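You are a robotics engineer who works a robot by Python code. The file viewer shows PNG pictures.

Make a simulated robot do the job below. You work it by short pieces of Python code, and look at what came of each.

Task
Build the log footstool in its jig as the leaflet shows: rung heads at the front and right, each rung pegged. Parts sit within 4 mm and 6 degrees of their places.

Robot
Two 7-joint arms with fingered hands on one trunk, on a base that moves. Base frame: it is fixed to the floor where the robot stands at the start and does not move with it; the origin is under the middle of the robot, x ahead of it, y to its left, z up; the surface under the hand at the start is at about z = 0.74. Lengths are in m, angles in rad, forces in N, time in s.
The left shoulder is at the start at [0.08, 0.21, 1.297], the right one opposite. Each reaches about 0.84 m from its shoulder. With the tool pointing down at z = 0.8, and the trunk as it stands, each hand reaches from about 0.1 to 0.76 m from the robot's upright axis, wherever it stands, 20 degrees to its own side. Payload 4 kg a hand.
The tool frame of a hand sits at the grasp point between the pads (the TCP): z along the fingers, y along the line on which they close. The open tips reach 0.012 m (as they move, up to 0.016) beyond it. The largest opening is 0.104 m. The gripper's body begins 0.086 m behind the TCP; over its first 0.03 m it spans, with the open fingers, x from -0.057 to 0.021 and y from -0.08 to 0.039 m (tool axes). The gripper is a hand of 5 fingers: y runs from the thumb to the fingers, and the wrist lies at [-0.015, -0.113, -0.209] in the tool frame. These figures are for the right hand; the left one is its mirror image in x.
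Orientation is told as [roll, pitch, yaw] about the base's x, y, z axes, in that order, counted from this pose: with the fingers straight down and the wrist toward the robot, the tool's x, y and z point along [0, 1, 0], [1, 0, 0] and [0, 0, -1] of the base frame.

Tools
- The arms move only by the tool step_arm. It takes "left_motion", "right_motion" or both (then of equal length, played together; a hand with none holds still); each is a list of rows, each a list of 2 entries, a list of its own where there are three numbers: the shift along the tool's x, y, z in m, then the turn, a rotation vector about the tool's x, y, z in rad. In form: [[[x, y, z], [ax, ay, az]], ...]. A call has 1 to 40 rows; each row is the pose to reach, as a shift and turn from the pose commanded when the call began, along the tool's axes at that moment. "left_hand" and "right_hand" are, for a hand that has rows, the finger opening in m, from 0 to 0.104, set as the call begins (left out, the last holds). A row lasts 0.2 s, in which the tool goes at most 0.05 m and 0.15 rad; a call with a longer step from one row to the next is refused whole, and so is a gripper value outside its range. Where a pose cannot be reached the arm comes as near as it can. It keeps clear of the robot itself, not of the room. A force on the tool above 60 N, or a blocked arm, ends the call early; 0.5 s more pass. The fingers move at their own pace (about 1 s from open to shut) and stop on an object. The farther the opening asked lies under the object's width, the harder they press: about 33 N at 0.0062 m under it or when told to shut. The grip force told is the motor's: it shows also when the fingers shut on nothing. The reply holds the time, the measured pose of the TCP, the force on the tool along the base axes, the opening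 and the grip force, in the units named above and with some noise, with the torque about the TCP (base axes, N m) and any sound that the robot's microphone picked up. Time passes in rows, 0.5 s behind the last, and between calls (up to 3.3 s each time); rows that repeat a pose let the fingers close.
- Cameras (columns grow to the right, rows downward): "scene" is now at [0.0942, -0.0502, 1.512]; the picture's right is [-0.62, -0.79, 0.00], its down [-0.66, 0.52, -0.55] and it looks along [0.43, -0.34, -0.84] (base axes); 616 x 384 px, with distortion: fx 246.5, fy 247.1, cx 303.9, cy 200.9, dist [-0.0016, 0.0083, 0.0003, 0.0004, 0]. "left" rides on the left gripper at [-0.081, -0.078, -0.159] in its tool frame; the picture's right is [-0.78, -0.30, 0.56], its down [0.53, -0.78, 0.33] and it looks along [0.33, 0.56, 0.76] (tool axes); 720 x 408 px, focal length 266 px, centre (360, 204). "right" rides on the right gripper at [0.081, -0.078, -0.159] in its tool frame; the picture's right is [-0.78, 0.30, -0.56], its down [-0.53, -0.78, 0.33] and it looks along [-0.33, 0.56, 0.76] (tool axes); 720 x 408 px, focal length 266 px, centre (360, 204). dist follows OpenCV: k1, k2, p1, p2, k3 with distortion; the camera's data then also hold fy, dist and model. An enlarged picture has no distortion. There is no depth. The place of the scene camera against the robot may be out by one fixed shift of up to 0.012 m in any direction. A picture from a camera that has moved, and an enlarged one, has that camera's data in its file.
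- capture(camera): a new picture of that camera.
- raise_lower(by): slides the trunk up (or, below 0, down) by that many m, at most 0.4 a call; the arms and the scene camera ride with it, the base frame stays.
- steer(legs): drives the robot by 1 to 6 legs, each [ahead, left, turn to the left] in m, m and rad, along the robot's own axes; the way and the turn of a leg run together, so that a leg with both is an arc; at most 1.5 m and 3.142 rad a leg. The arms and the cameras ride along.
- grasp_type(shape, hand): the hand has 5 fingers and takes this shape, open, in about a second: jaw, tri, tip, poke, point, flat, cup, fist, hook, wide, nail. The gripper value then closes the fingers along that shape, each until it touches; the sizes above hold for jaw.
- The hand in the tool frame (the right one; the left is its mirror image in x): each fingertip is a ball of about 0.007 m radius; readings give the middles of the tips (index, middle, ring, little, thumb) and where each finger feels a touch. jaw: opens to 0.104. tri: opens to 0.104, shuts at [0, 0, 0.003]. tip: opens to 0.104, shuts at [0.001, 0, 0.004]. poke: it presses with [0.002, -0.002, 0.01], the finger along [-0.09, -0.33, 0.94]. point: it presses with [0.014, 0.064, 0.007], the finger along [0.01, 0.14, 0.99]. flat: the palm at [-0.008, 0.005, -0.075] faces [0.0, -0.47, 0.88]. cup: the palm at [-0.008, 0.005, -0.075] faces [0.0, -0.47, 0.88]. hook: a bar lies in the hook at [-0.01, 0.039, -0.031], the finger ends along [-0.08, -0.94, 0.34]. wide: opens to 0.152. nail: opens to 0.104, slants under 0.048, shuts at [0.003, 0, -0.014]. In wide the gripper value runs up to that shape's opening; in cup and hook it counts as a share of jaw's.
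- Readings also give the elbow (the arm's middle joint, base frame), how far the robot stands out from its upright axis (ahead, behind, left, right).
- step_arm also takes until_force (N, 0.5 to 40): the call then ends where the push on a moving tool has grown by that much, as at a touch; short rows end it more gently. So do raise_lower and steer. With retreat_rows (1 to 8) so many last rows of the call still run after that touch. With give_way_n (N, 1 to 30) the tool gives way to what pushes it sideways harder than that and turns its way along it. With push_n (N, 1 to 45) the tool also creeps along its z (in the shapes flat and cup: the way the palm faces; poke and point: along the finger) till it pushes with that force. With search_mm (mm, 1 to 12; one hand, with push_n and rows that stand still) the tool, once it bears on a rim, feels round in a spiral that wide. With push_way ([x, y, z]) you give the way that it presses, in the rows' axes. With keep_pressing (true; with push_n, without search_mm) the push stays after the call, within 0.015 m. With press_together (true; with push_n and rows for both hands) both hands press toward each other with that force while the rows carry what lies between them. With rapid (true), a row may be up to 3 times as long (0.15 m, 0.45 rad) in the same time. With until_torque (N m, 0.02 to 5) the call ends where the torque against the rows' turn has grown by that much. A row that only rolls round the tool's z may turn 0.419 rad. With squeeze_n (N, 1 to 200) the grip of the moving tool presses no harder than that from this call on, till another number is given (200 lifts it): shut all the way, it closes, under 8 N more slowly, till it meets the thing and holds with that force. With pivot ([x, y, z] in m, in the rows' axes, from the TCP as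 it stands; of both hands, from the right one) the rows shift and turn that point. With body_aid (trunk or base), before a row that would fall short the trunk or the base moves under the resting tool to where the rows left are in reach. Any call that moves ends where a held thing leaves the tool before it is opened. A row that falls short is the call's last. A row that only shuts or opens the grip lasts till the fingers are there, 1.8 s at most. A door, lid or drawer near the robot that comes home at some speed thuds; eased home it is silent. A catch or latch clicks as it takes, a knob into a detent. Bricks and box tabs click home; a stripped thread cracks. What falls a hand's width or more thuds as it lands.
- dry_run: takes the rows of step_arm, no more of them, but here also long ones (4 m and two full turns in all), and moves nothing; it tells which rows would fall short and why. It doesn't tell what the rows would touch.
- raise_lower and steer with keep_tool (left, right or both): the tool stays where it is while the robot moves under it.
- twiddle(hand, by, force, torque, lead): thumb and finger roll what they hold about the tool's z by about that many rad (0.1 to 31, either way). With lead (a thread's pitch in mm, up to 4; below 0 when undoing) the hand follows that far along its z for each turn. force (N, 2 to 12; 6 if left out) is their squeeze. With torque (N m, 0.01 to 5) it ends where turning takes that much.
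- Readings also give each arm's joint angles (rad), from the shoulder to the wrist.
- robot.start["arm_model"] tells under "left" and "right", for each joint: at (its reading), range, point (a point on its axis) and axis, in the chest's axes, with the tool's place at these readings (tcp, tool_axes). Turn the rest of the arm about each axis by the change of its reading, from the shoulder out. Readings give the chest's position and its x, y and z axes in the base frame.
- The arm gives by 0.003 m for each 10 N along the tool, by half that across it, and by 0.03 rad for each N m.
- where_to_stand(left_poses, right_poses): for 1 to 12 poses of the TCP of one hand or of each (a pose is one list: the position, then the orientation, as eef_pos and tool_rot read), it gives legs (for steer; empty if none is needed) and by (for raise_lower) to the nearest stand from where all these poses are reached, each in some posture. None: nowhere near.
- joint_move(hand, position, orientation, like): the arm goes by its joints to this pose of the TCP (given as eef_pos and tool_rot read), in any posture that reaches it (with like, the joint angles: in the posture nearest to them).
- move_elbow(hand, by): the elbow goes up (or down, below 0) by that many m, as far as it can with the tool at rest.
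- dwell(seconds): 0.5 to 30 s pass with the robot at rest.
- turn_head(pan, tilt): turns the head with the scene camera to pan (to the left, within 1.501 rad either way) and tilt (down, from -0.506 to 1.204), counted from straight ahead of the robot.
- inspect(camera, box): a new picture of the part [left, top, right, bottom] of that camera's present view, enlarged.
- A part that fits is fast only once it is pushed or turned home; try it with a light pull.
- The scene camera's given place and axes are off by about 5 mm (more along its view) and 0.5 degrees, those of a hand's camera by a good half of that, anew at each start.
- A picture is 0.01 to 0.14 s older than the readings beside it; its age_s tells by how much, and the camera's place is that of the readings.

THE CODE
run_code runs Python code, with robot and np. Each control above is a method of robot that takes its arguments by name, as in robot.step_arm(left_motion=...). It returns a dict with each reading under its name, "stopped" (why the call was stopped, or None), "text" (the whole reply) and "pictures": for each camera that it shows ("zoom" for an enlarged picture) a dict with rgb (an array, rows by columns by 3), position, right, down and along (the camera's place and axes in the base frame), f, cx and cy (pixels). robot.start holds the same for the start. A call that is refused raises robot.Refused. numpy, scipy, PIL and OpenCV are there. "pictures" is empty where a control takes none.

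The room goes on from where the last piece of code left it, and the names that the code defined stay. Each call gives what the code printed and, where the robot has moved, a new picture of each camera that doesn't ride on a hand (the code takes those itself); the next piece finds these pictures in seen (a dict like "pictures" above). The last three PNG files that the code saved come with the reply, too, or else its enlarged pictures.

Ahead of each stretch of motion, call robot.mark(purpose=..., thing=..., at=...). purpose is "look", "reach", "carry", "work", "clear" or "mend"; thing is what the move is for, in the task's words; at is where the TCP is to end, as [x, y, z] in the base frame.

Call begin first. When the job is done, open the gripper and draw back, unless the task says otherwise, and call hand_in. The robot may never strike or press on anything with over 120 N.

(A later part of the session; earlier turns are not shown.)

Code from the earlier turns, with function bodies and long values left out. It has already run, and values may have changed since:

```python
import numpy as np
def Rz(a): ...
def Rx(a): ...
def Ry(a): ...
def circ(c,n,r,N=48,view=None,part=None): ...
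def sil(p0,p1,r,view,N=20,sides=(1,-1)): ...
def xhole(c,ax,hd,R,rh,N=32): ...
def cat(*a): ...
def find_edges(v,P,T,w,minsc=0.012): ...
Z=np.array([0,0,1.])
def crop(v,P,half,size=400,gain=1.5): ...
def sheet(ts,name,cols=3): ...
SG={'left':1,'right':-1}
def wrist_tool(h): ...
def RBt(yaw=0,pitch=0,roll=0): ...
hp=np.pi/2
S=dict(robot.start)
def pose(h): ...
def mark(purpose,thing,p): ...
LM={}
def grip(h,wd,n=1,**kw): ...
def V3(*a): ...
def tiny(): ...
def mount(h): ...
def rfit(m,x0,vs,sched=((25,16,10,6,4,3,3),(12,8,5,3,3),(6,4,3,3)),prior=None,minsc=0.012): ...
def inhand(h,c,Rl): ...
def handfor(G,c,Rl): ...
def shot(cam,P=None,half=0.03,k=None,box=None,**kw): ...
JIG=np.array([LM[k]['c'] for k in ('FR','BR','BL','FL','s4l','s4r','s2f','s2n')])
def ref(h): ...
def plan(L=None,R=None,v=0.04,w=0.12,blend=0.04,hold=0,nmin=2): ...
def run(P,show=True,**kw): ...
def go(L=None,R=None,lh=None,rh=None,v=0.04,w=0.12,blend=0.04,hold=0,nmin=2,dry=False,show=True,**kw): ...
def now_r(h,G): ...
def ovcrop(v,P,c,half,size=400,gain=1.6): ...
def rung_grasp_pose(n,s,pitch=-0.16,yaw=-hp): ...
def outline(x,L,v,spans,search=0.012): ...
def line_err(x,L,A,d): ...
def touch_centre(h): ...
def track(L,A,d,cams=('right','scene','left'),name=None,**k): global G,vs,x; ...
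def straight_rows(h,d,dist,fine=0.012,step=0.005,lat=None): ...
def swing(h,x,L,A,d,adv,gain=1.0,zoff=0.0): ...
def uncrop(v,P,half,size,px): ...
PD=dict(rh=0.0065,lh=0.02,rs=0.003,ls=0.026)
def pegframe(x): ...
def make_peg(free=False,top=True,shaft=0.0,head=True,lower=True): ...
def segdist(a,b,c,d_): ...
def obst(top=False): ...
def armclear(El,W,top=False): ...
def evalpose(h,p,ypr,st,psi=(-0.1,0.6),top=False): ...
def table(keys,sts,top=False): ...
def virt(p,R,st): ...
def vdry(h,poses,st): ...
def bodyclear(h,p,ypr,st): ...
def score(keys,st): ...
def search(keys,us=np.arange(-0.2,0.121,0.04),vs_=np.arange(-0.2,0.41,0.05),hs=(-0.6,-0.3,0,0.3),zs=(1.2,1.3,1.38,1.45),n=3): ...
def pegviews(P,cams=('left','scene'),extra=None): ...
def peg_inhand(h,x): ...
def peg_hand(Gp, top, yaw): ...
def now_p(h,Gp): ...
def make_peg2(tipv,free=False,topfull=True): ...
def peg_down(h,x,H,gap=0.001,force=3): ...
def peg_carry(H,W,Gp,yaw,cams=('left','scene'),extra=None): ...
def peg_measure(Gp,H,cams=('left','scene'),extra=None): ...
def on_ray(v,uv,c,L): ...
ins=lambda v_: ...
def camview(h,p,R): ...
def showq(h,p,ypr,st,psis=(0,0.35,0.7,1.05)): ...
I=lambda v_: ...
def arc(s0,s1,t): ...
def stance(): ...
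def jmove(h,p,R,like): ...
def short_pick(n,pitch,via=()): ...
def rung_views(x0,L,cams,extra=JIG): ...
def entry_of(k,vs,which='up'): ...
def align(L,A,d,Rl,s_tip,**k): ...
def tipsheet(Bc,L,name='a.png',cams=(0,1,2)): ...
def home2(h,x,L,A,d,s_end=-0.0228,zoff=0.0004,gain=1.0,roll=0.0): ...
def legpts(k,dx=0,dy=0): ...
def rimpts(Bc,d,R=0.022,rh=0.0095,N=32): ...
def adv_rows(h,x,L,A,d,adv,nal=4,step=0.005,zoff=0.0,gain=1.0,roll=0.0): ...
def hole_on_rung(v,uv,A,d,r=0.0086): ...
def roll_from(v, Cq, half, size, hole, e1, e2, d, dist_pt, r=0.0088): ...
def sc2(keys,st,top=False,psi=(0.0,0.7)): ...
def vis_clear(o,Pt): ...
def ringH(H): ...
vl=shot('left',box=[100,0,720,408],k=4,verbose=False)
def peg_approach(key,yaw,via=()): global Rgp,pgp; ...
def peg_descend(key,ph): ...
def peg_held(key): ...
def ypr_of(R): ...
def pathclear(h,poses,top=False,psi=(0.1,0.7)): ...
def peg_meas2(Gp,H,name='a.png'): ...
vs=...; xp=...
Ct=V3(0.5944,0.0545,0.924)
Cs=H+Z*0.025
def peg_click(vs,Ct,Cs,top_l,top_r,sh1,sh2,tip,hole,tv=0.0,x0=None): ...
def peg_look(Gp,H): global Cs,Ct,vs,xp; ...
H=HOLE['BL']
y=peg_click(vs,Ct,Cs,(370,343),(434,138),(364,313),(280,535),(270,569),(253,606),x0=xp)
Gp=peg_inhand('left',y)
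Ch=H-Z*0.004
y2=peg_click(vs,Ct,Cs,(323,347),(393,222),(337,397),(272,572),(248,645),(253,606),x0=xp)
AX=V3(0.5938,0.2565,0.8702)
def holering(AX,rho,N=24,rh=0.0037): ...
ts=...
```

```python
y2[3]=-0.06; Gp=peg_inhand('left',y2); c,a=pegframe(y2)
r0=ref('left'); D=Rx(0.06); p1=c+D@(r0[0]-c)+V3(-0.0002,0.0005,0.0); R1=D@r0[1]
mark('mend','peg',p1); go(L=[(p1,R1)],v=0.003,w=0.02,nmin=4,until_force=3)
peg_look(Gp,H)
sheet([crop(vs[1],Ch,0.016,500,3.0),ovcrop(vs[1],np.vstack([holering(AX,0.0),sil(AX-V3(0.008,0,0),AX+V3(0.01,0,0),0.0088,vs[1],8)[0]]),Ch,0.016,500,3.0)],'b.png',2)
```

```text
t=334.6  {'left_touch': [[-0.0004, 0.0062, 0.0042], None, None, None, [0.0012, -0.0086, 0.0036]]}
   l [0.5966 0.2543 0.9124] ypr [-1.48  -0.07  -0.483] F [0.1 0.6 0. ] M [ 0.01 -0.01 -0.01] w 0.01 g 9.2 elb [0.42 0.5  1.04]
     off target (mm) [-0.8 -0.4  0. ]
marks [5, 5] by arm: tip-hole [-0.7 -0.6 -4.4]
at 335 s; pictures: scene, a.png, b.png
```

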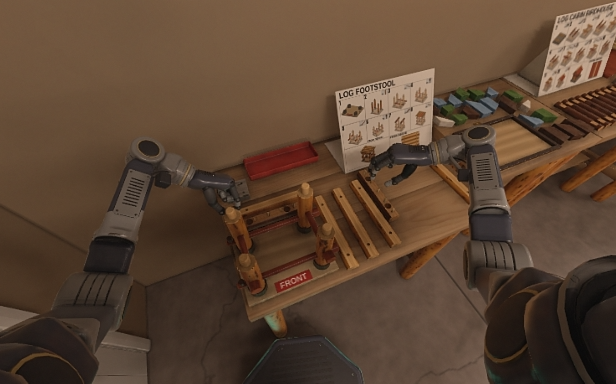

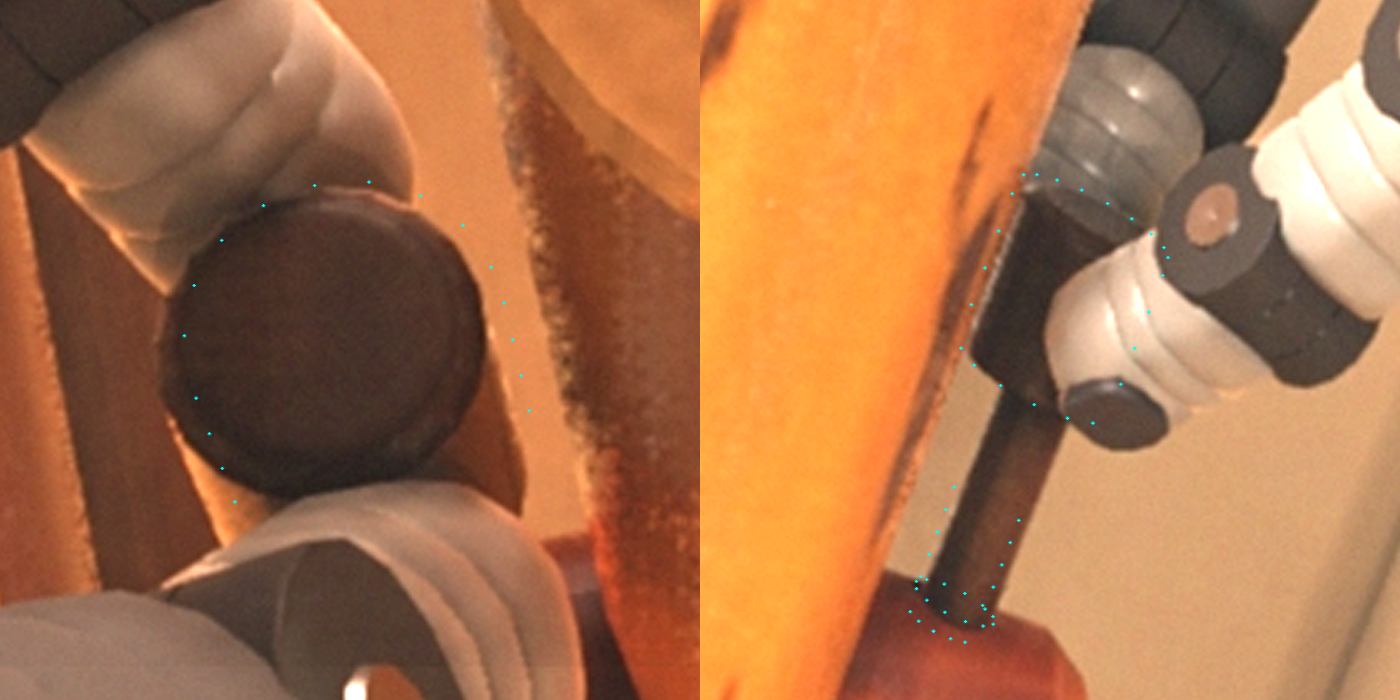

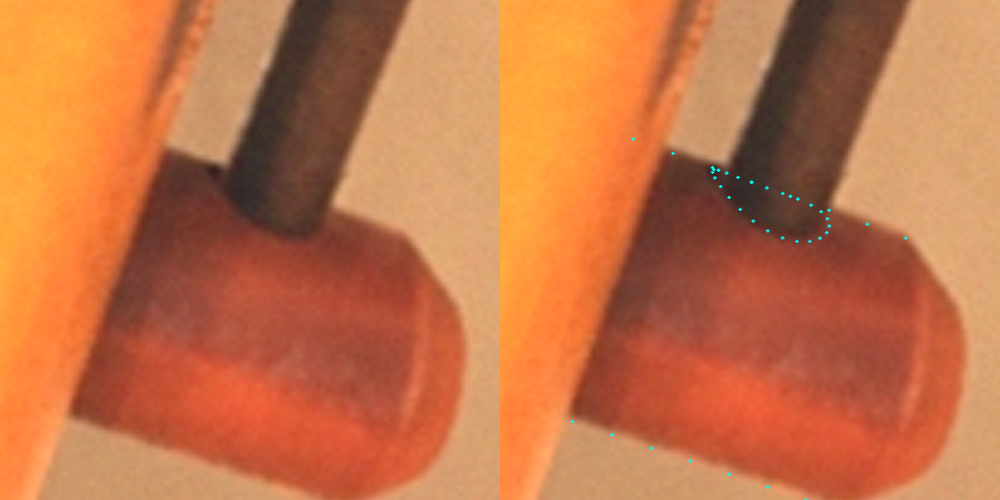

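```python
c,a=pegframe(xp); dz=(c[2]-0.0006)-(0.879+PD['lh']+0.0006); print(dz); r0=ref('left')
ds=[0.002,0.005,0.009,0.013,dz-0.003,dz-0.001,dz]; ps=[(r0[0]+V3(0,0.0002,0)-Z*s,r0[1]) for s in ds]; mark('carry','peg',ps[-1][0])
run({'left':ps},until_force=3.5)
peg_look(Gp,H)
sheet([crop(vs[1],H,0.03,600,3.0)],'b.png',2)
```

```text
0.020879469882620905
t=336.5  {'left_touch': [[-0.001, 0.0062, 0.0036], None, None, None, [-0.0012, -0.0079, 0.0031]]}
   l [0.5962 0.2546 0.8924] ypr [-1.48  -0.07  -0.483] F [0.1 0.6 0.7] M [0.01 0.01 0.02] w 0.01 g 8.8 elb [0.41 0.5  1.03]
     off target (mm) [-0.8 -0.1  0.9]
marks [5, 5] by arm: tip-hole [ -1.1  -0.3 -24.4]
at 336 s; pictures: scene, a.png, b.png
```

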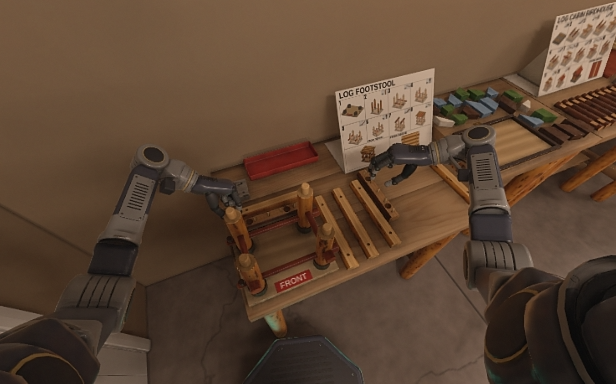

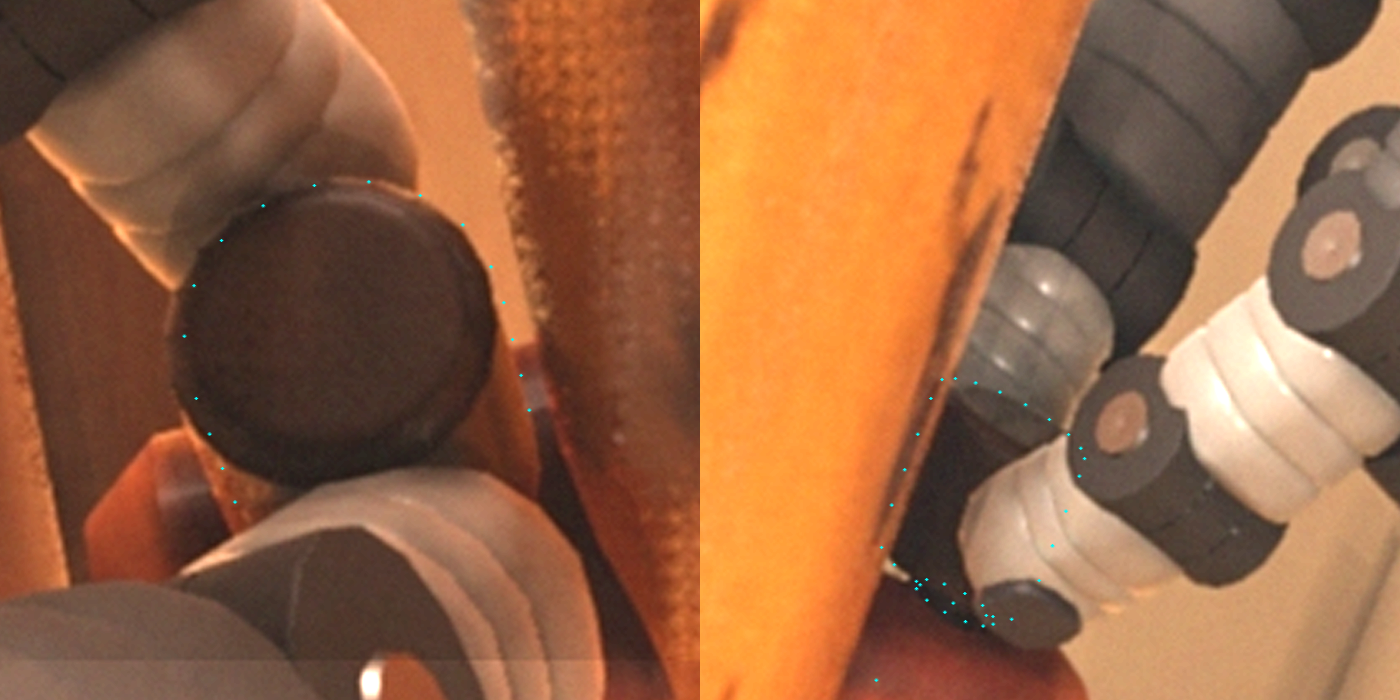

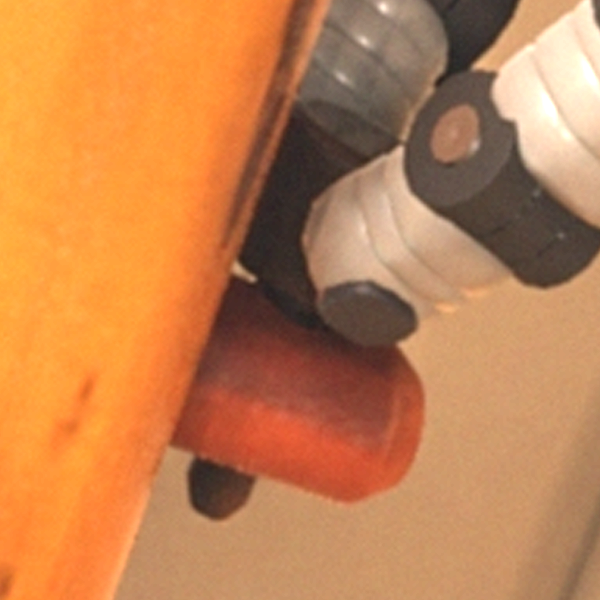

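```python
st=stance(); print(st)
def camclear(h,p,ypr,O):
    R=RBt(*ypr); p=V3(*p); cam=p+R@V3(-0.081*SG[h],-0.078,-0.159); W=p+R@wrist_tool(h); out=[]
    segs=[(cam,cam+R@V3(0,-0.015,-0.015),0.026),(cam+R@V3(0,-0.015,-0.03),W,0.012),(p+R@V3(0.017*SG[h],0.0,-0.085),p+R@V3(0.015*SG[h],-0.07,-0.15),0.045),(p+R@V3(0.015*SG[h],-0.07,-0.15),W,0.045)]
    return [round(min(segdist(a,b,c,d_)-r-r2 for c,d_,r2 in O),3) for a,b,r in segs]
def obst2(top=()):
    O=obst(False)
    for v_ in (0.056,0.2562): O+=[(V3(0.39,v_,0.87),V3(0.602,v_,0.87),0.009),(V3(0.5945,v_,0.857),V3(0.5945,v_,0.89),0.008)]
    for u_ in (0.4313,0.5633): O+=[(V3(u_,0.02,0.825),V3(u_,0.295,0.825),0.012)]
    for v_ in top: O+=[(V3(0.405,v_,0.96),V3(0.59,v_,0.96),0.022),(V3(0.408,v_,0.988),V3(0.586,v_,0.988),0.008)]
    return O
print(SG,wrist_tool('left'))
for yw,ln in ((-1.2,-0.5),(-1.2,-0.7),(-1.4,-0.5),(-1.4,-0.65),(-1.57,-0.5)):
    k=[('pick','left',(0.6424,0.1558,0.785),(yw,-0.05,ln)),('up','left',(0.65,0.15,1.03),(yw+0.1,-0.05,ln)),('placeR','left',(0.497,0.0555,0.99),(yw+hp,-0.05,ln)),('hoverR','left',(0.497,0.0555,1.03),(yw+hp,-0.05,ln))]
    print(yw,ln,'hand clear',camclear('left',k[0][2],k[0][3],obst2()),'body',bodyclear('left',k[3][2],k[3][3],st)); table(k,[tuple(np.round(st,2))])
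tiny()
```

```text
(0.09583927570895866, 0.24921156319798282, -0.2869076661852948, 1.2587999999999997)
{'left': 1, 'right': -1} [ 0.015 -0.113 -0.209]
-1.2 -0.5 hand clear [np.float64(0.015), np.float64(0.041), np.float64(0.042), np.float64(0.045)] body 0.10399487206629104
                  (np.float64(0.1), np.float64(0.25), np.float64(-0.29), np.float64(1.26))
pick l              m0.81/0.94 q4 0.5 c0.031 
up l                m0.51/0.89 q4 1.2 c0.081 
placeR l            m0.40/0.45 q4 1.8 c0.058 
hoverR l            m0.30/0.40 q4 1.8 c0.054 
-1.2 -0.7 hand clear [np.float64(0.041), np.float64(0.076), np.float64(0.058), np.float64(0.061)] body 0.0850042316724186
                  (np.float64(0.1), np.float64(0.25), np.float64(-0.29), np.float64(1.26))
pick l                        far            
up l                m0.48/0.78 q4 1.0 c0.094 
placeR l            m0.61/0.61 q4 1.9 c0.072 
hoverR l            m0.50/0.50 q4 1.9 c0.071 
-1.4 -0.5 hand clear [np.float64(0.029), np.float64(0.061), np.float64(0.059), np.float64(0.063)] body 0.11034335102454312
                  (np.float64(0.1), np.float64(0.25), np.float64(-0.29), np.float64(1.26))
pick l                        far            
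up l                m0.40/0.76 q4 1.0 c0.096 
placeR l            m0.51/0.55 q4 1.9 c0.067 
hoverR l            m0.39/0.48 q4 1.9 c0.064 
-1.4 -0.65 hand clear [np.float64(0.052), np.float64(0.088), np.float64(0.071), np.float64(0.077)] body 0.10011717599513376
                  (np.float64(0.1), np.float64(0.25), np.float64(-0.29), np.float64(1.26))
pick l                        far            
up l                m0.36/0.65 q4 0.8 c0.111 
placeR l            m0.63/0.63 q4 1.9 c0.076 
hoverR l            m0.55/0.58 q4 2.0 c0.078 
-1.57 -0.5 hand clear [np.float64(0.042), np.float64(0.078), np.float64(0.072), np.float64(0.079)] body 0.12074804725766125
                  (np.float64(0.1), np.float64(0.25), np.float64(-0.29), np.float64(1.26))
pick l                        far            
up l                m0.31/0.62 q4 0.8 c0.115 
placeR l            m0.58/0.61 q4 1.9 c0.073 
hoverR l            m0.45/0.55 q4 2.0 c0.073
at 336 s; pictures: t.png
```

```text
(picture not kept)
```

```python
O2=obst2(); out=[]
for yw in (-0.8,-0.9,-1.0,-1.1,-1.2,-1.3):
    for ln in (-0.45,-0.55,-0.65,-0.75):
        for pt_ in (-0.05,-0.11):
            e=evalpose('left',(0.6424,0.1558,0.785),(yw,pt_,ln),st,psi=(0.1,0.7))
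            if e is None: continue
            e2=evalpose('left',(0.497,0.0555,1.02),(yw+hp,pt_,ln),st,psi=(0.1,0.7))
            hc_=min(camclear('left',(0.6424,0.1558,0.785),(yw,pt_,ln),O2))
            print(yw,ln,pt_,'q4 %.2f arm %.3f hand %.3f | place m %.2f c %.3f'%(e[1],e[2],hc_,e2[0],e2[2]))
tiny()
```

```text
-0.8 -0.45 -0.05 q4 0.96 arm 0.021 hand -0.009 | place m -0.06 c 0.041
-0.8 -0.45 -0.11 q4 0.98 arm 0.022 hand -0.020 | place m -0.05 c 0.041
-0.8 -0.55 -0.05 q4 0.87 arm 0.031 hand -0.009 | place m 0.00 c 0.042
-0.8 -0.55 -0.11 q4 0.88 arm 0.033 hand -0.020 | place m 0.01 c 0.042
-0.8 -0.65 -0.05 q4 0.76 arm 0.040 hand 0.001 | place m 0.07 c 0.046
-0.8 -0.65 -0.11 q4 0.77 arm 0.043 hand -0.006 | place m 0.08 c 0.045
-0.8 -0.75 -0.05 q4 0.62 arm 0.049 hand 0.011 | place m 0.14 c 0.050
-0.8 -0.75 -0.11 q4 0.63 arm 0.051 hand 0.003 | place m 0.15 c 0.048
-0.9 -0.45 -0.05 q4 0.88 arm 0.027 hand -0.010 | place m -0.01 c 0.042
-0.9 -0.45 -0.11 q4 0.90 arm 0.028 hand -0.022 | place m 0.00 c 0.041
-0.9 -0.55 -0.05 q4 0.77 arm 0.036 hand -0.002 | place m 0.06 c 0.045
-0.9 -0.55 -0.11 q4 0.78 arm 0.037 hand -0.011 | place m 0.07 c 0.045
-0.9 -0.65 -0.05 q4 0.63 arm 0.044 hand 0.011 | place m 0.14 c 0.050
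-0.9 -0.65 -0.11 q4 0.64 arm 0.046 hand 0.002 | place m 0.14 c 0.049
-0.9 -0.75 -0.05 q4 0.47 arm 0.051 hand 0.020 | place m 0.22 c 0.055
-0.9 -0.75 -0.11 q4 0.47 arm 0.053 hand 0.013 | place m 0.22 c 0.053
-1.0 -0.45 -0.05 q4 0.79 arm 0.031 hand -0.006 | place m 0.05 c 0.044
-1.0 -0.45 -0.11 q4 0.80 arm 0.033 hand -0.016 | place m 0.06 c 0.044
-1.0 -0.55 -0.05 q4 0.65 arm 0.039 hand 0.006 | place m 0.12 c 0.049
-1.0 -0.55 -0.11 q4 0.66 arm 0.041 hand -0.001 | place m 0.13 c 0.049
-1.0 -0.65 -0.05 q4 0.49 arm 0.047 hand 0.018 | place m 0.20 c 0.055
-1.0 -0.65 -0.11 q4 0.49 arm 0.049 hand 0.010 | place m 0.21 c 0.054
-1.0 -0.75 -0.05 q4 0.25 arm 0.054 hand 0.029 | place m 0.29 c 0.061
-1.0 -0.75 -0.11 q4 0.25 arm 0.055 hand 0.023 | place m 0.30 c 0.059
-1.1 -0.45 -0.05 q4 0.68 arm 0.035 hand 0.000 | place m 0.10 c 0.048
-1.1 -0.45 -0.11 q4 0.69 arm 0.037 hand -0.006 | place m 0.12 c 0.048
-1.1 -0.55 -0.05 q4 0.52 arm 0.042 hand 0.015 | place m 0.18 c 0.054
-1.1 -0.55 -0.11 q4 0.53 arm 0.044 hand 0.006 | place m 0.20 c 0.054
-1.1 -0.65 -0.05 q4 0.29 arm 0.050 hand 0.026 | place m 0.27 c 0.061
-1.1 -0.65 -0.11 q4 0.30 arm 0.052 hand 0.019 | place m 0.29 c 0.060
-1.2 -0.45 -0.05 q4 0.56 arm 0.037 hand 0.009 | place m 0.16 c 0.053
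-1.2 -0.45 -0.11 q4 0.57 arm 0.040 hand 0.001 | place m 0.18 c 0.052
-1.2 -0.55 -0.05 q4 0.34 arm 0.044 hand 0.021 | place m 0.25 c 0.060
-1.2 -0.55 -0.11 q4 0.35 arm 0.048 hand 0.014 | place m 0.27 c 0.059
-1.3 -0.45 -0.05 q4 0.41 arm 0.038 hand 0.015 | place m 0.21 c 0.058
-1.3 -0.45 -0.11 q4 0.41 arm 0.042 hand 0.008 | place m 0.24 c 0.058
at 336 s; pictures: t.png
```

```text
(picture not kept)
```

```python
RB_pick=RBt(-1.1,-0.05,-0.57); DB=V3(0.6424,0.1558,0.7825); pgB=DB-RB_pick@V3(0,-0.0005,0.003)
r0=ref('left'); W=[(r0[0]+V3(0.045,-0.003,0.006),r0[1],0.02),(V3(0.662,0.175,0.86),RBt(-1.2,-0.05,-0.57),0.03),(pgB+Z*0.028,RB_pick)]
Pl=plan(L=W,v=0.022)['left']; print([min(camclear('left',p_,ypr_of(R_),O2)) for p_,R_ in Pl]); print(pathclear('left',Pl))
r=go(L=W+[(pgB,RB_pick)],dry=True)
if 'every row is in reach' in r['text']:
    mark('clear','peg',r0[0]+V3(0.03,0,0.005))
    run({'left':[r0,(r0[0]+V3(0.002,0,0.0005),r0[1]),(r0[0]+V3(0.012,0,0.002),r0[1]),(r0[0]+V3(0.026,-0.001,0.004),r0[1])]},left_hand=0.026)
    vr=shot('right',box=[60,0,420,330],k=6,verbose=False); vh=shot('left',box=[200,0,720,408],k=5,verbose=False); vBL=[vh,vr]
    sheet([crop(v,H+Z*0.003,0.03,450,2.6) for v in (vh,vr)],'b.png')
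    vsn=shot('scene',np.vstack([JIG,V3(0.64,0.05,0.79),V3(0.64,0.26,0.79)]),k=6,verbose=False)
    sheet([crop(v,V3(0.642,0.156,0.78),0.12,700,1.8) for v in (vh,vsn)],'a.png')
else: tiny()
```

```text
[np.float64(0.03), np.float64(0.042), np.float64(0.061), np.float64(0.072), np.float64(0.074), np.float64(0.078), np.float64(0.069), np.float64(0.053), np.float64(0.037), np.float64(0.029), np.float64(0.027)]
[[0.119 0.121 0.124 0.117 0.107 0.095 0.083 0.069 0.059 0.052 0.051]
 [0.412 0.407 0.407 0.458 0.527 0.596 0.671 0.745 0.802 0.836 0.848]]
dry 9 rows: every row is in reach
left 
t=338.5  
   l [0.6232 0.2538 0.8961] ypr [-1.481 -0.069 -0.485] F [0.3 0.7 0.6] M [-0.02  0.03  0.01] w 0.0249 g 0.1 elb [0.44 0.49 1.05]
     off target (mm) [0.7 0.2 0.1]
at 338 s; pictures: scene, b.png, a.png
```

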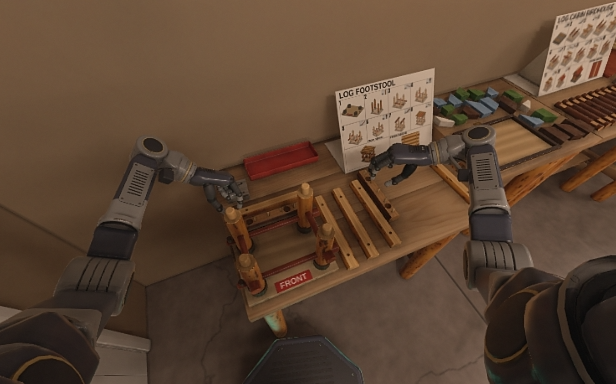

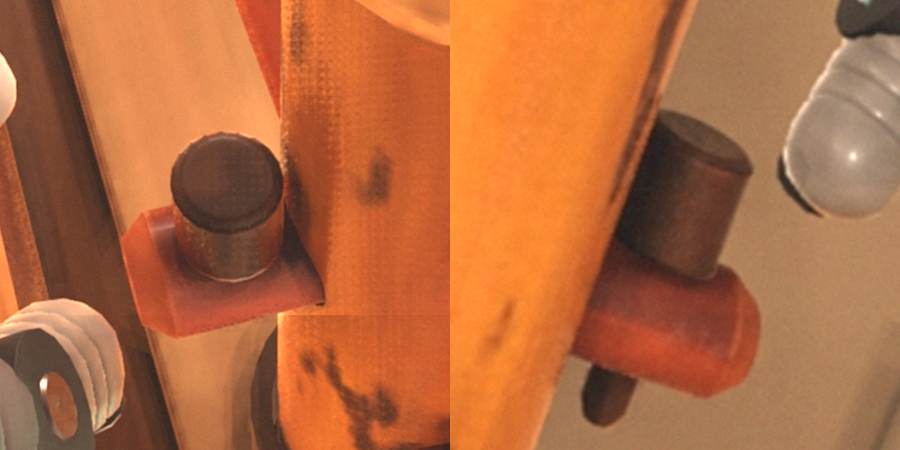

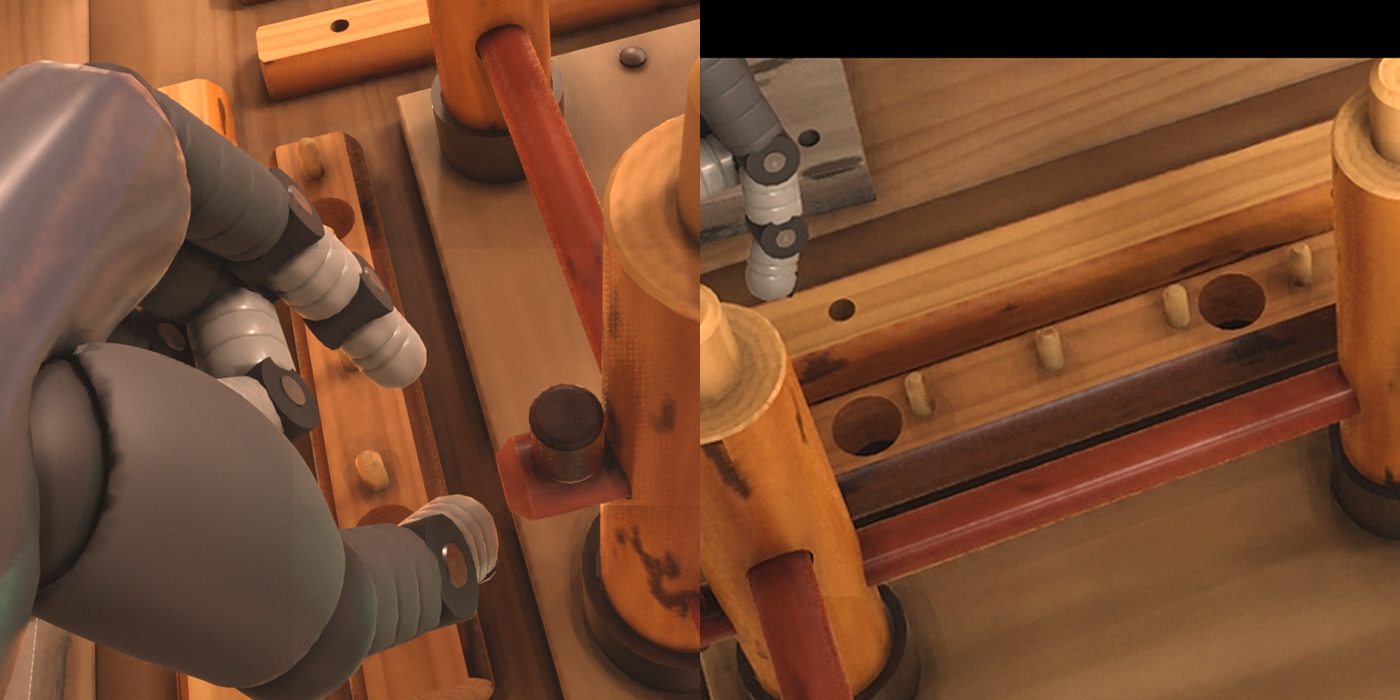

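```python
BD=dict(sp=0.0445,rd=0.004,hd=0.02,rh=0.0118,hs=0.066,R=0.0215,th=0.030,L=0.22,fw=0.0145)
def bframe(x): return np.array(x[:3],float),Rz(x[3])@Ry(x[4])@Rx(x[5])    # top face centre; columns along, side, up
def bearer_pts(x,v,D=None,dow=(-2,-1,0,1,2),holes=(-1,1),ends=False,sides=False):
    D=D or BD; c,Rm=bframe(x); a,s,n=Rm.T; parts=[]
    for k in dow:
        b=c+a*k*D['sp']; parts+=[sil(b+n*0.002,b+n*(D['hd']-0.005),D['rd'],v,6),circ(b,n,D['rd'],8,v,('near',1.3))]
    for k in holes: parts.append(circ(c+a*k*D['hs'],n,D['rh'],28))
    if sides: parts.append(sil(c-n*D['th']/2-a*0.1,c-n*D['th']/2+a*0.1,D['R'],v,20))
    return cat(*parts)
xB=np.r_[0.6424,0.1558,0.7712,hp+0.003,0,0]
def mB(y,v):
    D=dict(BD); D.update(sp=y[6],rd=y[7],rh=y[8],hs=y[9]); return bearer_pts(y[:6],v,D)
yB=rfit(mB,np.r_[xB,0.0445,0.004,0.0118,0.066],[vl,vsn],sched=((8,5,3,3),),prior=[.002,.002,.001,.01,.003,.01,.001,.001,.001,.001]); print(yB)
BD.update(sp=yB[6],rd=yB[7],rh=yB[8],hs=yB[9]); xB=yB[:6]; c,Rm=bframe(xB)
def dowtop(x,k,h): c,Rm=bframe(x); return circ(c+Rm[:,0]*k*BD['sp']+Rm[:,2]*h,Rm[:,2],0.002,10)[0]
ts=[ovcrop(v,np.vstack([bearer_pts(xB,v)[0],dowtop(xB,k,0.02)]),c+Rm[:,0]*k*BD['sp']+Z*0.01,0.02,400,2.2) for v,k in ((vl,0),(vl,2),(vsn,0),(vh,1),(vr,-2))]
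def section(x,end,D=None):
    D=D or BD; c,Rm=bframe(x); t=np.linspace(0,2*np.pi,60); y_=D['R']*np.cos(t); z_=np.clip(D['R']*np.sin(t),-D['th']/2,D['th']/2)-D['th']/2
    return c+Rm[:,0]*end*D['L']/2+np.outer(y_,Rm[:,1])+np.outer(z_,Rm[:,2])
ts.append(ovcrop(vr,section(xB,-1),c-Rm[:,0]*0.11-Z*0.012,0.035,400,2.2))
sheet(ts,'a.png',3)
```

```text
inliers [(125, 156), (109, 156)]
[ 0.6424  0.1559  0.7714  1.574  -0.     -0.0041  0.046   0.0039  0.0118  0.066 ]
at 338 s; pictures: a.png
```

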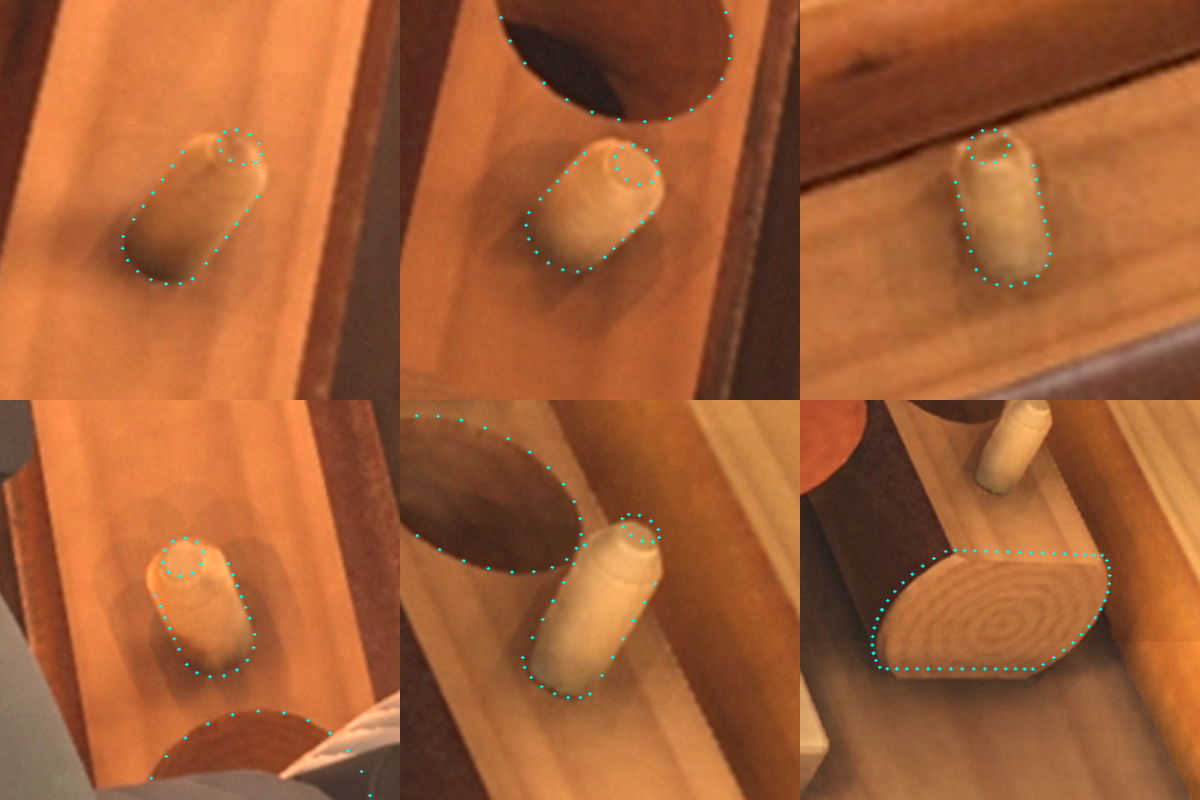

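```python
BD.update(hd=0.019,L=0.224,R=0.021,sp=0.046,rd=0.004,rh=0.0118,hs=0.066)
DB=xB[:3]+Z*0.012; GD=V3(0,-0.0005,0.003); pgB=DB-RB_pick@GD; mark('reach','bearer',pgB)
W=[(V3(0.655,0.225,0.89),RBt(-1.4,-0.06,-0.52),0.03),(V3(0.66,0.175,0.855),RBt(-1.2,-0.05,-0.57),0.03),(pgB+Z*0.024,RB_pick)]
go(L=W,lh=0.02,v=0.022)
def hand_by_cam(h,v):
    t,Rm=mount(h); Rc=np.c_[v['right'],v['down'],v['along']]; Rh=Rc@Rm.T; return v['position']-Rh@t,Rh
vh=shot('left',box=[150,0,720,408],k=5,verbose=False); ph,Rh=hand_by_cam('left',vh); print(len(vh['M']['obs']),ph,ypr_of(Rh),pose('left')[0]); print(S['left_joint angles'])
vsn=shot('scene',np.vstack([JIG,V3(0.64,0.05,0.79),V3(0.64,0.26,0.79)]),k=6,verbose=False)
sheet([ovcrop(v,bearer_pts(xB,v)[0],DB,0.05,500,2.0) for v in (vh,vsn)],'a.png')
```

```text
t=340.8  
   l [0.6444 0.1582 0.8101] ypr [-1.097 -0.047 -0.569] F [ 0.  -0.4  0. ] M [0.   0.03 0.01] w 0.0187 g 0.1 elb [0.43 0.44 1.04]
     off target (mm) [0.4 1.9 0.2]
7 [0.643  0.1564 0.8107] [-1.0941 -0.0429 -0.5666] [0.6444 0.1582 0.8101]
[0.283, 0.784, -0.667, 0.609, 1.386, -1.204, -0.841]
at 341 s; pictures: scene, a.png
```

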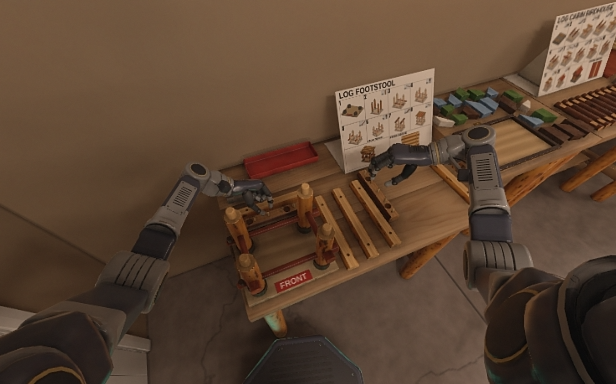

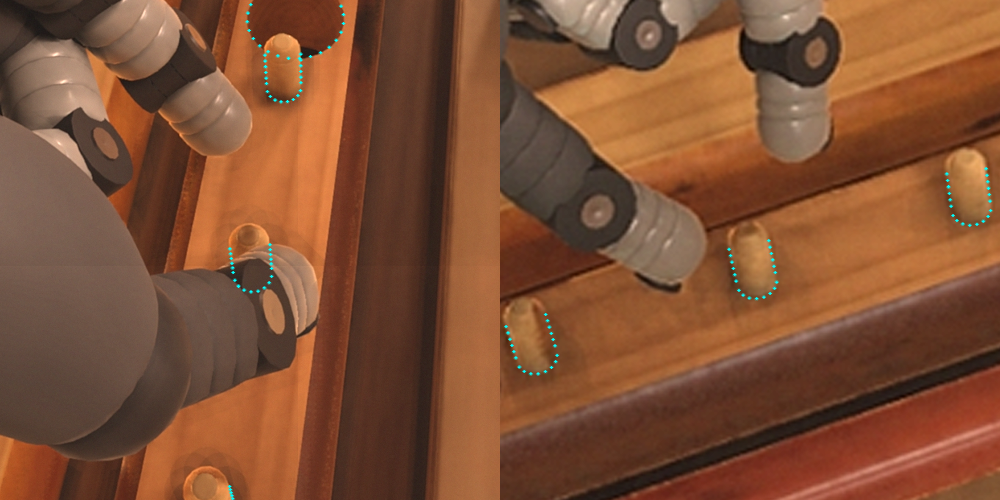

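```python
def rel_move(h,dp,R=None,v=0.008,first=None,**kw):
    # shift from where the hand really is
    r0=ref(h); R=r0[1] if R is None else R; W=[(r0[0]+dp,R)]
    if first is not None: W=[(r0[0]+first,R,0.004)]+W
    return go(**{h[0].upper():W},v=v,**kw)
dp=pgB-ph; print(dp)
rel_move('left',dp,first=dp+Z*0.012,until_force=2.5)
vh=shot('left',box=[150,0,720,408],k=5,verbose=False); ph,Rh=hand_by_cam('left',vh); print(len(vh['M']['obs']),'dowel minus pinch (tool mm)',np.round((Rh.T@(DB-ph)-GD)*1000,1))
vsn=shot('scene',np.vstack([JIG,V3(0.64,0.05,0.79),V3(0.64,0.26,0.79)]),k=6,verbose=False)
sheet([ovcrop(v,bearer_pts(xB,v)[0],DB,0.03,500,2.0) for v in (vh,vsn)],'a.png')
```

```text
[ 0.001  -0.0001 -0.0248]
t=342.5  
   l [0.6451 0.1589 0.7849] ypr [-1.099 -0.045 -0.566] F [ 0.3  0.4 -0.4] M [0.04 0.02 0.03] w 0.0187 g 0.1 elb [0.43 0.43 1.04]
     off target (mm) [-0.   1.8 -0.3]
8 dowel minus pinch (tool mm) [-0.2  0.8 -0.4]
at 343 s; pictures: scene, a.png
```

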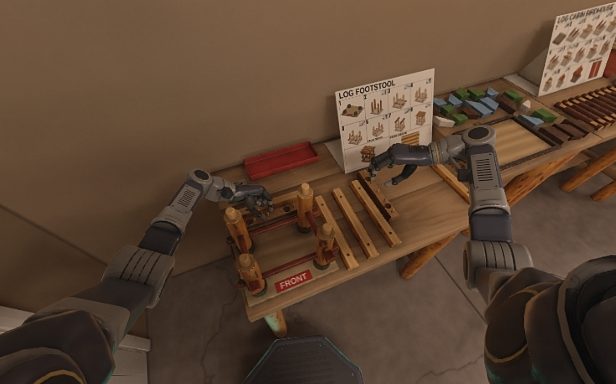

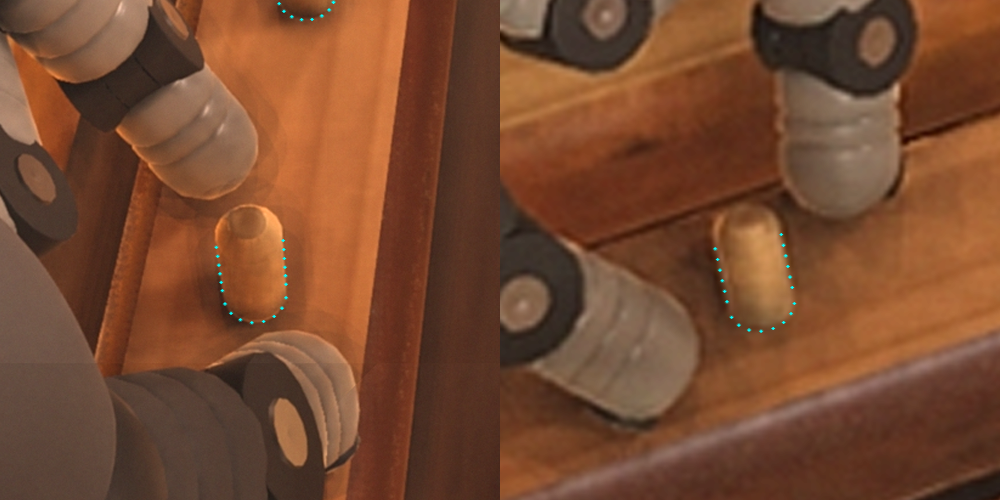

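```python
grip('left',0.0,squeeze_n=12)
for k in ('bBr','bBl'): LM[k]['gone']=True
def bearer_fit(x0,vs,name='a.png',size=500,half=0.13,**k):
    m=lambda y,v: bearer_pts(y,v,**k)
    y=rfit(m,x0,vs,sched=((14,8,5,3,3),(5,3,3)),prior=[.003,.003,.003,.03,.03,.05]); print('bearer',y)
    if name: sheet([ovcrop(v,m(y,v)[0],y[:3],half,size,1.9) for v in vs],name)
    return y
p,R=pose('left'); GB=inhand('left',*bframe(xB))
tc=touch_centre('left'); print(tc)
r0=ref('left'); mark('carry','bearer',V3(0.497,0.0555,0.957))
run({'left':[(r0[0]+Z*s+V3(s*0.1,0,0),r0[1]) for s in (0.002,0.006,0.012,0.016)]})
x0=now_r('left',GB)
vh=shot('left',box=[150,0,720,408],k=5,verbose=False); vsn=shot('scene',np.vstack([JIG,V3(0.64,0.05,0.79),V3(0.64,0.26,0.79)]),k=6,verbose=False); vr=shot('right',box=[60,0,480,408],k=5,verbose=False)
print(x0); xb=bearer_fit(x0,[vh,vsn,vr],dow=(-2,-1,1,2))
```

```text
t=344.0  {'left_mean force': [0.16, -0.27, 0.23], 'left_touch': [[-0.0022, 0.004, 0.005], None, None, None, [-0.0014, -0.0034, 0.0033]]}
   l [0.645  0.159  0.7846] ypr [-1.099 -0.045 -0.566] F [0.3 0.5 0.4] M [-0.05 -0.   -0.01] w 0.0044 g 12.3 elb [0.43 0.43 1.04]
[-0.0018  0.0003  0.0042]
t=345.2  {'left_touch': [[-0.0021, 0.0042, 0.0037], None, None, None, [-0.0013, -0.004, 0.0034]]}
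   l [0.647  0.1574 0.7992] ypr [-1.1   -0.046 -0.568] F [-0.2 -0.3 -0.1] M [-0.02  0.02 -0.03] w 0.0032 g 12.2 elb [0.43 0.44 1.04]
     off target (mm) [ 0.3 -0.6 -1.9]
[ 0.6444  0.1543  0.786   1.5729  0.0018 -0.0027]
  inliers [(28, 136), (29, 136), (35, 136)]
bearer [ 0.6445  0.1544  0.786   1.5726 -0.0026 -0.0168]
at 345 s; pictures: scene, a.png
```

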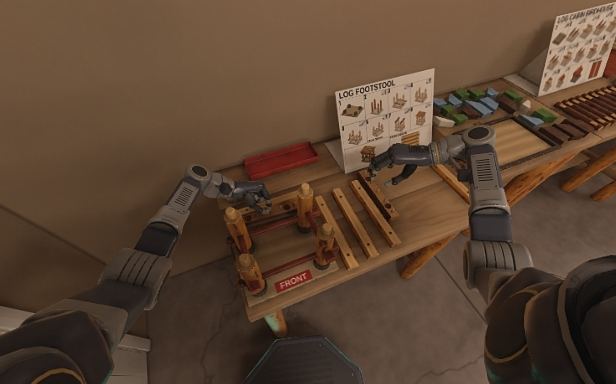

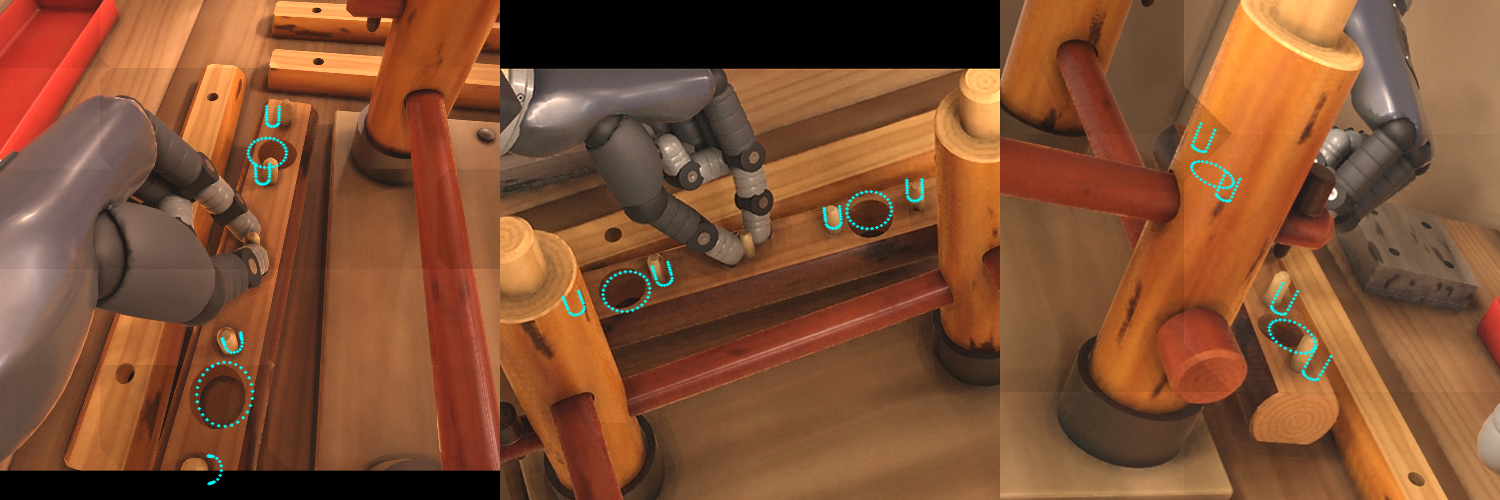

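```python
def edge_score(m,y,vs,w=2):
    n=0
    for v in vs:
        P_,T_=m(y,v); r=find_edges(v,P_,T_,w); n+=np.sum(r[-1]>0) if False else 0
    return n
for dy in (-0.1,):
    x1=x0.copy(); x1[3]+=dy; xb=bearer_fit(x1,[vh,vsn,vr],dow=(-2,-1,1,2))
```

```text
  inliers [(43, 136), (80, 136), (68, 136)]
bearer [ 0.6436  0.1558  0.7862  1.4897  0.0179 -0.0166]
at 345 s; pictures: a.png
```

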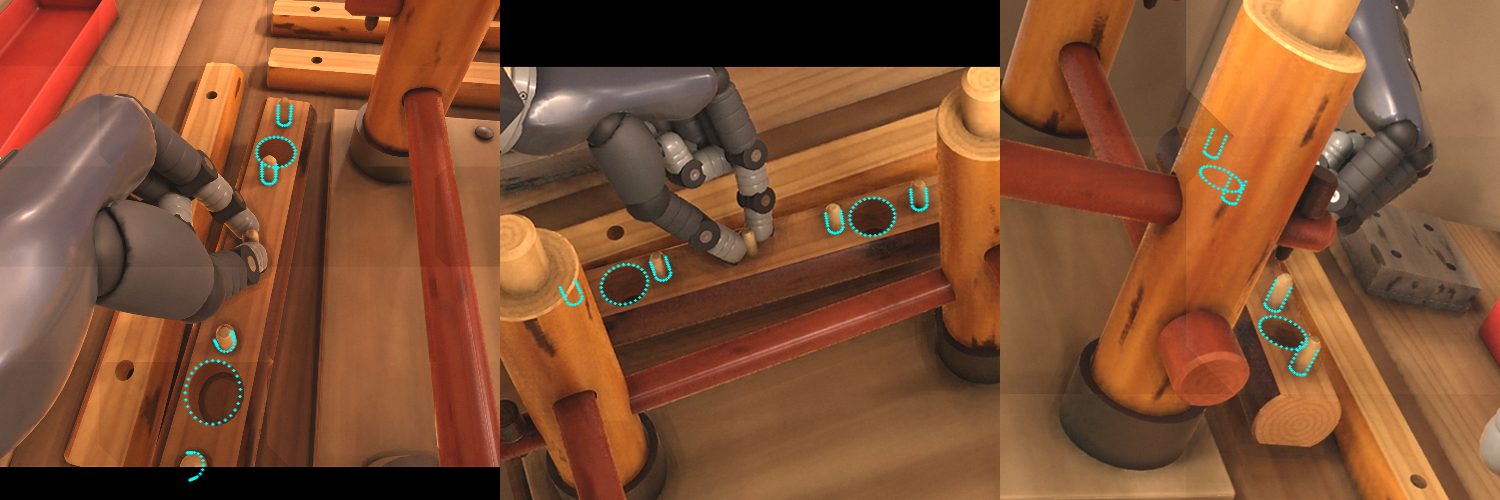

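```python
GB=inhand('left',*bframe(xb)); TR=(V3(0.4319,0.0554,0)+V3(0.5639,0.0561,0))/2; yawR=np.pi+np.arctan2(0.0007,0.132)
ZTOP=0.9747
pt,Rt=handfor(GB,TR+Z*(0.975+0.030+0.009),Rz(yawR)); print(pt,ypr_of(Rt)); p,R=ref('left')
R1=Rz(0.085)@R; R2=Rz(0.25)@R
W=[(p+V3(0.004,0,0.012),R,0.008),(p+V3(0.027,0,0.05),R1,0.025),(V3(0.685,0.15,0.985),R2,0.03),(V3(0.665,0.135,1.045),Rz(0.5)@R,0.03),(V3(0.515,0.065,1.045),Rt,0.02),(pt,Rt)]
r=go(L=W+[(pt-Z*0.04,Rt)],dry=True)
showq('left',pt,ypr_of(Rt),stance()); print(np.round(np.array(robot.start['arm_model']['left']['range']),2))
Pl=plan(L=W,v=0.028,w=0.09)['left']; print(len(Pl)); print(pathclear('left',Pl))
def bclear(poses,Gb,O):
    out=[]
    for p_,R_ in poses:
        c_=p_+R_@Gb[0]; Rm_=R_@Gb[1]; a_=c_-Rm_[:,2]*0.015-Rm_[:,0]*0.10; b_=a_+Rm_[:,0]*0.2
        out.append(round(min(segdist(a_,b_,q,r_)-0.021-rr for q,r_,rr in O),3))
    return out
print(bclear(Pl,GB,O2)); print([min(camclear('left',p_,ypr_of(R_),O2)) for p_,R_ in Pl]); tiny()
```

```text
[0.4963 0.0592 1.027 ] [ 0.5572 -0.022  -0.5728]
dry 21 rows: every row is in reach
left 
   psi 0 [-0.98  0.48  0.    1.78 -0.81 -1.79  1.63] [0.27 0.31 0.98] 0.21
   psi 0.35 [-0.47  0.57 -0.67  1.78 -0.52 -1.96  1.86] [0.35 0.33 1.  ] 0.05
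   psi 0.7 [-0.2   0.79 -1.1   1.78 -0.18 -2.05  2.14] [0.42 0.35 1.04] -0.05
   psi 1.05 [-0.09  1.04 -1.39  1.78  0.18 -2.05  2.44] [0.48 0.35 1.1 ] -0.05
[[-1.87  1.87]
 [-1.15  2.16]
 [-2.57  2.57]
 [ 0.03  2.57]
 [-2.86  2.86]
 [-2.01  2.01]
 [-3.    3.  ]]
26
[[0.051 0.056 0.065 0.074 0.083 0.092 0.103 0.112 0.115 0.112 0.108 0.102 0.096 0.09  0.085 0.08  0.076 0.073 0.071 0.07  0.068 0.062 0.058 0.053 0.052 0.052]
 [0.851 0.845 0.851 0.85  0.842 0.831 0.817 0.81  0.82  0.828 0.834 0.833 0.822 0.796 0.753 0.693 0.618 0.531 0.439 0.382 0.318 0.249 0.178 0.122 0.122 0.123]]
[np.float64(0.029), np.float64(0.038), np.float64(0.051), np.float64(0.044), np.float64(0.037), np.float64(0.041), np.float64(0.051), np.float64(0.058), np.float64(0.058), np.float64(0.051), np.float64(0.046), np.float64(0.044), np.float64(0.045), np.float64(0.052), np.float64(0.06), np.float64(0.051), np.float64(0.043), np.float64(0.036), np.float64(0.031), np.float64(0.027), np.float64(0.025), np.float64(0.023), np.float64(0.022), np.float64(0.016), np.float64(0.007), np.float64(0.004)]
[np.float64(0.028), np.float64(0.039), np.float64(0.058), np.float64(0.078), np.float64(0.099), np.float64(0.107), np.float64(0.119), np.float64(0.13), np.float64(0.138), np.float64(0.143), np.float64(0.142), np.float64(0.139), np.float64(0.133), np.float64(0.127), np.float64(0.123), np.float64(0.12), np.float64(0.119), np.float64(0.119), np.float64(0.117), np.float64(0.114), np.float64(0.114), np.float64(0.114), np.float64(0.115), np.float64(0.101), np.float64(0.089), np.float64(0.085)]
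at 345 s; pictures: scene, t.png
```

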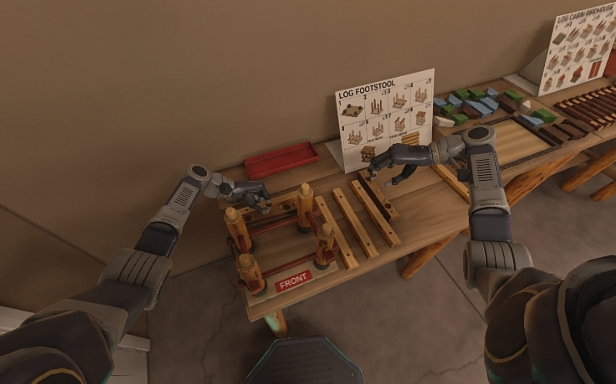

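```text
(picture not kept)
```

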